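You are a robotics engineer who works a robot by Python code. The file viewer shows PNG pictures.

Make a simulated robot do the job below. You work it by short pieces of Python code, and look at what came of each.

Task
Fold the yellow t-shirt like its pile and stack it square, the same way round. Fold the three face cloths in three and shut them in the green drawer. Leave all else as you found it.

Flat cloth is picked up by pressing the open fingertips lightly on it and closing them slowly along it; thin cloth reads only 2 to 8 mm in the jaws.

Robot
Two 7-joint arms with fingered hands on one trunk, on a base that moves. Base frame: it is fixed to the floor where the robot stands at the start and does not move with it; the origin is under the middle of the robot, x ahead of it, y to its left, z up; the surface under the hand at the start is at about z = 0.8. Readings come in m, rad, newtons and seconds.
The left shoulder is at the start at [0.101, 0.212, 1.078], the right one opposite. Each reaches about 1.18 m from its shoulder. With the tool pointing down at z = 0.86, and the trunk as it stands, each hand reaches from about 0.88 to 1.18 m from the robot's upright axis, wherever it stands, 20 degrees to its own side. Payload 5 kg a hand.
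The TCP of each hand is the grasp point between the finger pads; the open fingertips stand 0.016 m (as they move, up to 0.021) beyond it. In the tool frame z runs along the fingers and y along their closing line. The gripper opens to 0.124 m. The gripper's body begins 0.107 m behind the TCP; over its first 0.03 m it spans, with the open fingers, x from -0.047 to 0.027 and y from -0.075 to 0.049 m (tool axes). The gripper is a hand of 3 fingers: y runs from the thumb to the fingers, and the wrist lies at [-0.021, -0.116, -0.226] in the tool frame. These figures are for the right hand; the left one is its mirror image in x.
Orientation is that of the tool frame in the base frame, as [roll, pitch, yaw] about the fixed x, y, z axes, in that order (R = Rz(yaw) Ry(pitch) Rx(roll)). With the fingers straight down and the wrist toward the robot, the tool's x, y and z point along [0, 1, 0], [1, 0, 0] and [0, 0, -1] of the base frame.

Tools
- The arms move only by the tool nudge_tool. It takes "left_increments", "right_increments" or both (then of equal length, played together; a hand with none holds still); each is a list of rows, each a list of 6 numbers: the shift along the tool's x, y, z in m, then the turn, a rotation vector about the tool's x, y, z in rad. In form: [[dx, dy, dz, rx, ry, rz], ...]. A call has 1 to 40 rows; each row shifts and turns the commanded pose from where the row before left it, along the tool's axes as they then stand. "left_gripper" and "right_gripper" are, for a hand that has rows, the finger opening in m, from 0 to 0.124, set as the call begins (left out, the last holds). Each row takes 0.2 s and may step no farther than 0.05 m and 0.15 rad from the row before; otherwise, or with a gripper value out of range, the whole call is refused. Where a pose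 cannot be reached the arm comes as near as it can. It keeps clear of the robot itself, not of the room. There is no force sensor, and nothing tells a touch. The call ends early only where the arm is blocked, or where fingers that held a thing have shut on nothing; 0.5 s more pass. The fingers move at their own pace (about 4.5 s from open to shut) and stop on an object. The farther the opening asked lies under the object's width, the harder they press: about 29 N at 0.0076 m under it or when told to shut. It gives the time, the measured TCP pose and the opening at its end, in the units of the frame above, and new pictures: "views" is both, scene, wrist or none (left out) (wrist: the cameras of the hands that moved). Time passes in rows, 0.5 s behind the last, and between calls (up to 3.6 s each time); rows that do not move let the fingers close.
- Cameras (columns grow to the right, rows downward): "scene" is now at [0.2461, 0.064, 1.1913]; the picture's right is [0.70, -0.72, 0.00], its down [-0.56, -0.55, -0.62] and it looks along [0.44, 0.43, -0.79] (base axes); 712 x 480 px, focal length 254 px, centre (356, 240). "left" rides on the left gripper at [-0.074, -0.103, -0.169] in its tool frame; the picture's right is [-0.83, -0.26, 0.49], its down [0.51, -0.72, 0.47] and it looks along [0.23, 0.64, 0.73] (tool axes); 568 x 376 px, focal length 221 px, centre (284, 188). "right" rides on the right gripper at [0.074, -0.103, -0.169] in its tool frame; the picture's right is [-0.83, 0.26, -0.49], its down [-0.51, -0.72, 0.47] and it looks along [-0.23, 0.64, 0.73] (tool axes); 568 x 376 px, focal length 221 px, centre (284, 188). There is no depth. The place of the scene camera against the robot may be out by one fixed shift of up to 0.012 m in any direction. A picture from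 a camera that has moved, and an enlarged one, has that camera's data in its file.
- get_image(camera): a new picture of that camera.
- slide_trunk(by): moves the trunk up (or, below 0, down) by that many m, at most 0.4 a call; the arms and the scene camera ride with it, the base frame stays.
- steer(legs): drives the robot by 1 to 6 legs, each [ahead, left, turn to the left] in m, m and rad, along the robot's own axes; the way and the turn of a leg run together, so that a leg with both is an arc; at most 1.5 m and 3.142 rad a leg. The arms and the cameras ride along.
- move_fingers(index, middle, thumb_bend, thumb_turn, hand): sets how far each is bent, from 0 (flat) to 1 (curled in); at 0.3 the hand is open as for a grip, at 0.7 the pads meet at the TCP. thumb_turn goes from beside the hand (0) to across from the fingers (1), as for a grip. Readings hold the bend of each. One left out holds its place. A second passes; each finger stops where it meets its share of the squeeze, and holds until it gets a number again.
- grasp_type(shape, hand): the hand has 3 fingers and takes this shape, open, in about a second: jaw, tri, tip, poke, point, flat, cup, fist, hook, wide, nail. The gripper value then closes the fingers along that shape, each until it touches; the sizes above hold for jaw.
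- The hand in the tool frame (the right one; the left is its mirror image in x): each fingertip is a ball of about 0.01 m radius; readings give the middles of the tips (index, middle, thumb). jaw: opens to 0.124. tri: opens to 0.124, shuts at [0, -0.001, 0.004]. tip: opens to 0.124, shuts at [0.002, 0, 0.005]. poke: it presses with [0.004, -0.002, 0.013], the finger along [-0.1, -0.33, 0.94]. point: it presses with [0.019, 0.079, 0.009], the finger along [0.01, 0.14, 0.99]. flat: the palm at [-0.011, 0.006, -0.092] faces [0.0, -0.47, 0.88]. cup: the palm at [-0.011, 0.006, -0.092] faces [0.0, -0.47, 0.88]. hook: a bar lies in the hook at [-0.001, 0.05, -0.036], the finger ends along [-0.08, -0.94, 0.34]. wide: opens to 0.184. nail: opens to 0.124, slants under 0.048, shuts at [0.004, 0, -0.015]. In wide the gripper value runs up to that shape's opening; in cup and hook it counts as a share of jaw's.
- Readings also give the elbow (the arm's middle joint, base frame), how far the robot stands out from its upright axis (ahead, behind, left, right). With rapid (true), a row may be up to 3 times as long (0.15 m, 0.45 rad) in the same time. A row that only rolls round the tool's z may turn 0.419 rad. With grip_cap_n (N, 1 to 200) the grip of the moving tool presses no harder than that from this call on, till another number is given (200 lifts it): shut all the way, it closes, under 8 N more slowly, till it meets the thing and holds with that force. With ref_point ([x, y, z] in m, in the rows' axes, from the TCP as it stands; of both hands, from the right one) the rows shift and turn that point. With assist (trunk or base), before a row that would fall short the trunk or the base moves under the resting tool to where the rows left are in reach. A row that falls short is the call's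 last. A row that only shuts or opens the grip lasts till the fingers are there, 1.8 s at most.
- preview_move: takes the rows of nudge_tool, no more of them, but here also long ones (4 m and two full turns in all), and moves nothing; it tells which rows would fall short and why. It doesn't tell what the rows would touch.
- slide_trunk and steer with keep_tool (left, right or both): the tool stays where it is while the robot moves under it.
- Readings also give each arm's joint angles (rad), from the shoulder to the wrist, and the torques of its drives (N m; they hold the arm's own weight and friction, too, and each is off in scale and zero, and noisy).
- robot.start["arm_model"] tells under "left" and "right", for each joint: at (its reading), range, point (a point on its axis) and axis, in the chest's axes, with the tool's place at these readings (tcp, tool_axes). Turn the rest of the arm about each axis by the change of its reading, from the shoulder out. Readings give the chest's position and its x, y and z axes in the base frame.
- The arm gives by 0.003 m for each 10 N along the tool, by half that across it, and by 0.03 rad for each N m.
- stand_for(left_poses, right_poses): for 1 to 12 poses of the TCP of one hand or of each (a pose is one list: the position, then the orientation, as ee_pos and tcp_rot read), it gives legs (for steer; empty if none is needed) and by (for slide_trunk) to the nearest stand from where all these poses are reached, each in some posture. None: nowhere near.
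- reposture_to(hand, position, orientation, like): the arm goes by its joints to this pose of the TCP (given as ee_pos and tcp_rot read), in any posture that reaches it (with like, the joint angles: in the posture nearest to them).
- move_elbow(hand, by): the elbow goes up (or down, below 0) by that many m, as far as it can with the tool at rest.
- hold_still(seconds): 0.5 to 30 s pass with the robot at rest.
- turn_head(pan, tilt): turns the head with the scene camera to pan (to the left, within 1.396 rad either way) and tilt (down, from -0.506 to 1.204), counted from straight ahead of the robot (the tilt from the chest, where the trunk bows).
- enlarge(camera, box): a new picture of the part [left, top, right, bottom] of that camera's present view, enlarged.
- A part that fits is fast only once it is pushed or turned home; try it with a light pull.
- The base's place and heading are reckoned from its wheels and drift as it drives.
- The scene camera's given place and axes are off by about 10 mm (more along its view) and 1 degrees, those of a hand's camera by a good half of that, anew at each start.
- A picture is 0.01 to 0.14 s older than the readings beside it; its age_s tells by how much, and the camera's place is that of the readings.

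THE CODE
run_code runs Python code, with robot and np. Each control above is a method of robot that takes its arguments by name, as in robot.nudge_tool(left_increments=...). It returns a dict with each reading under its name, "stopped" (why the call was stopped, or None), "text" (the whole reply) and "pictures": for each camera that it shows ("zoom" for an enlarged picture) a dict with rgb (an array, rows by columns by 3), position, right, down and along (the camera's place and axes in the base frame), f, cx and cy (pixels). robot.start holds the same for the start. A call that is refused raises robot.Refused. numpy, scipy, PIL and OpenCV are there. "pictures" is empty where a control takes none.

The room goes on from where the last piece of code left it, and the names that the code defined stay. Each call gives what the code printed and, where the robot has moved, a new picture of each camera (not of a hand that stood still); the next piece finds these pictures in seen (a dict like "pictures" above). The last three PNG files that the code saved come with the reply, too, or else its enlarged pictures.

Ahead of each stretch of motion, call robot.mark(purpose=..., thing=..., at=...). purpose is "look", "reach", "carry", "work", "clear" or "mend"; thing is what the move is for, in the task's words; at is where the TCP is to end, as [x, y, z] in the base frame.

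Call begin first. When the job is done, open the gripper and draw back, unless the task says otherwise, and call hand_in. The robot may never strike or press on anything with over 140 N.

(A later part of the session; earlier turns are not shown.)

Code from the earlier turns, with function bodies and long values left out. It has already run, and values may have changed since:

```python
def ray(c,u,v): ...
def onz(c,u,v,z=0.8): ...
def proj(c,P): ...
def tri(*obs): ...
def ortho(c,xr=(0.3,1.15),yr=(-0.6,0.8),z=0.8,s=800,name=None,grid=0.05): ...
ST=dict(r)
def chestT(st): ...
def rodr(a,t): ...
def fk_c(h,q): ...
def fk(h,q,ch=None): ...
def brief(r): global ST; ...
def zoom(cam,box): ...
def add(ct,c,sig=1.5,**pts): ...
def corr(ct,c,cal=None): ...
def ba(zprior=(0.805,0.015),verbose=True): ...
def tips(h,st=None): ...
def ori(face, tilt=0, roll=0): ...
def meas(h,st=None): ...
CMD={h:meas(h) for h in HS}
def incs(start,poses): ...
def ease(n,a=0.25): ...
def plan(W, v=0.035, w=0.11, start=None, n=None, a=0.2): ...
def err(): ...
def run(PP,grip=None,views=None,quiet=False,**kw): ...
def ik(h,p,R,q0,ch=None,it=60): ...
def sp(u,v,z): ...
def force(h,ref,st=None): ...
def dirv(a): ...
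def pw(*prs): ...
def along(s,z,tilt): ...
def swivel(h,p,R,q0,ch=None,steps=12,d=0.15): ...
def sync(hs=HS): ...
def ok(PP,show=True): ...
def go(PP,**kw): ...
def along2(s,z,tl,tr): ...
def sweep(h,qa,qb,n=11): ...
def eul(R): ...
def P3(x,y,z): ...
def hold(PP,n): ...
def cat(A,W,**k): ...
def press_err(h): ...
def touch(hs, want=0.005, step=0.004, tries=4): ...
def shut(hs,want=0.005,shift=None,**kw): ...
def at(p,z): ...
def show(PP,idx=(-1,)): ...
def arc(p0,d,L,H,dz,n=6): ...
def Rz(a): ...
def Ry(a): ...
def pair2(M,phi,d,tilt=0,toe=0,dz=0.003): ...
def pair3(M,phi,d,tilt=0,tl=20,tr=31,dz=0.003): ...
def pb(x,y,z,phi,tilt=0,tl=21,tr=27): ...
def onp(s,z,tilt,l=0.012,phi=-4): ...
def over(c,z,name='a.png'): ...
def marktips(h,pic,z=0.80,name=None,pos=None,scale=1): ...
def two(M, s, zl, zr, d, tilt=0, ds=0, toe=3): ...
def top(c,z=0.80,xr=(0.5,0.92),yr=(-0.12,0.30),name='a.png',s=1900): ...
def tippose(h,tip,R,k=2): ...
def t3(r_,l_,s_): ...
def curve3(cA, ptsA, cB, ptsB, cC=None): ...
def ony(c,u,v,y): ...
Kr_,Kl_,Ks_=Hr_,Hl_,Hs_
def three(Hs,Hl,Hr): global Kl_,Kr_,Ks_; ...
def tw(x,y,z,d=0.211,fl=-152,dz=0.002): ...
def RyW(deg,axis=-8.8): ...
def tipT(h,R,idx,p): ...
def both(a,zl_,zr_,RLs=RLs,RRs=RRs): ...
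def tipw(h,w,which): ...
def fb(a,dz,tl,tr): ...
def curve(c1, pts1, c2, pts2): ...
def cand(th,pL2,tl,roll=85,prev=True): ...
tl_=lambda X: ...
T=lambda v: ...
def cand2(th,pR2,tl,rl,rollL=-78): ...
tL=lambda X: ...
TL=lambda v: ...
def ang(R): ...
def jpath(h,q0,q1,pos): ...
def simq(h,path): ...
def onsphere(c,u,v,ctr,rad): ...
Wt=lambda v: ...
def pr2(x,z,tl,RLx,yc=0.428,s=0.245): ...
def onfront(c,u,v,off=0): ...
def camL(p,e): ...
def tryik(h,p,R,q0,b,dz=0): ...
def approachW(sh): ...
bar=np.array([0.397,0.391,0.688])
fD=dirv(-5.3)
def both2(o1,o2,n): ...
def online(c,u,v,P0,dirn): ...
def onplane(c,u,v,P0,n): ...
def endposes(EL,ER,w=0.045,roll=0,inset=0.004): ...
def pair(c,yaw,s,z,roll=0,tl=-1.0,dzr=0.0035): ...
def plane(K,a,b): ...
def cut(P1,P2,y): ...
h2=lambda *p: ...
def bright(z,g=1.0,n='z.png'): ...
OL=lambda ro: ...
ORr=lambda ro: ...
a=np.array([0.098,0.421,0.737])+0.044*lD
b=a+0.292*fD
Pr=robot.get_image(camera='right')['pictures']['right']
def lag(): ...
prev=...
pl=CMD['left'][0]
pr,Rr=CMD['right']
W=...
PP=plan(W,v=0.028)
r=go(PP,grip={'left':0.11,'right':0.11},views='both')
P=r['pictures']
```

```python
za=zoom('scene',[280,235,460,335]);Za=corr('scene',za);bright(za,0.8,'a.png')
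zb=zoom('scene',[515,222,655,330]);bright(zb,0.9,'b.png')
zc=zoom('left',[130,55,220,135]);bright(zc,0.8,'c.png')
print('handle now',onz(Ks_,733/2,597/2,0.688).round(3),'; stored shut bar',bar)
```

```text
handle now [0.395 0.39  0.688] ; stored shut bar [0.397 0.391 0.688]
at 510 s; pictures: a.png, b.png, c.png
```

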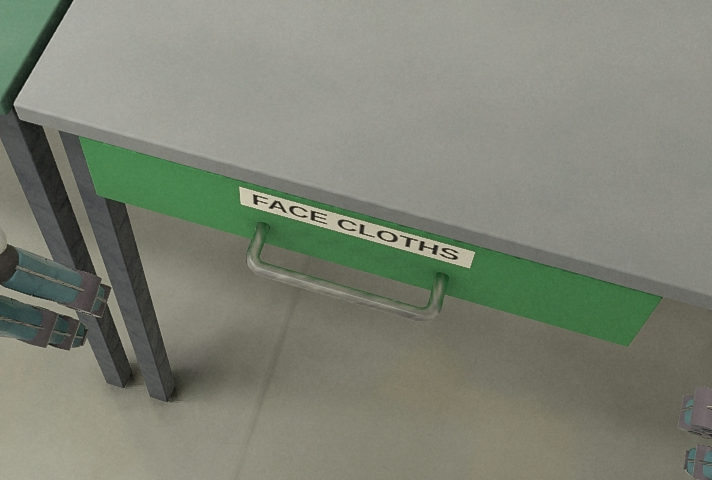

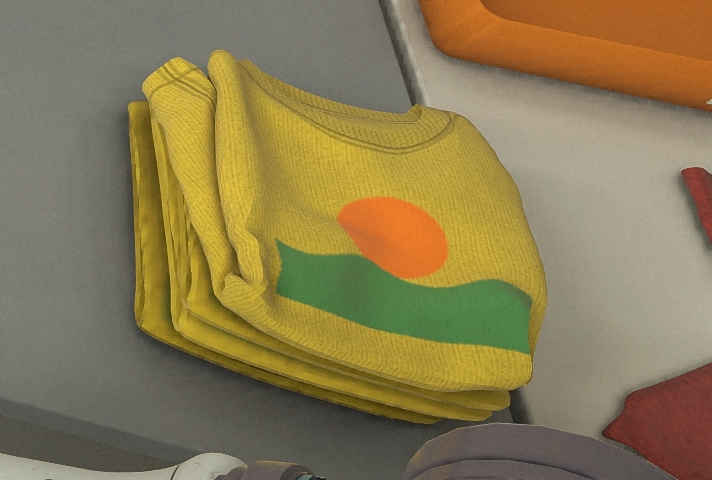

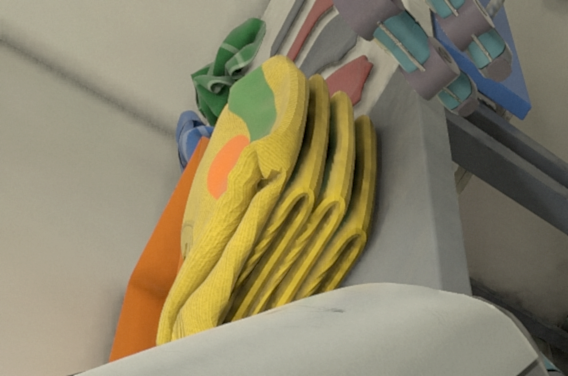

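Request:
hand_in()

```text
Handed in.
```

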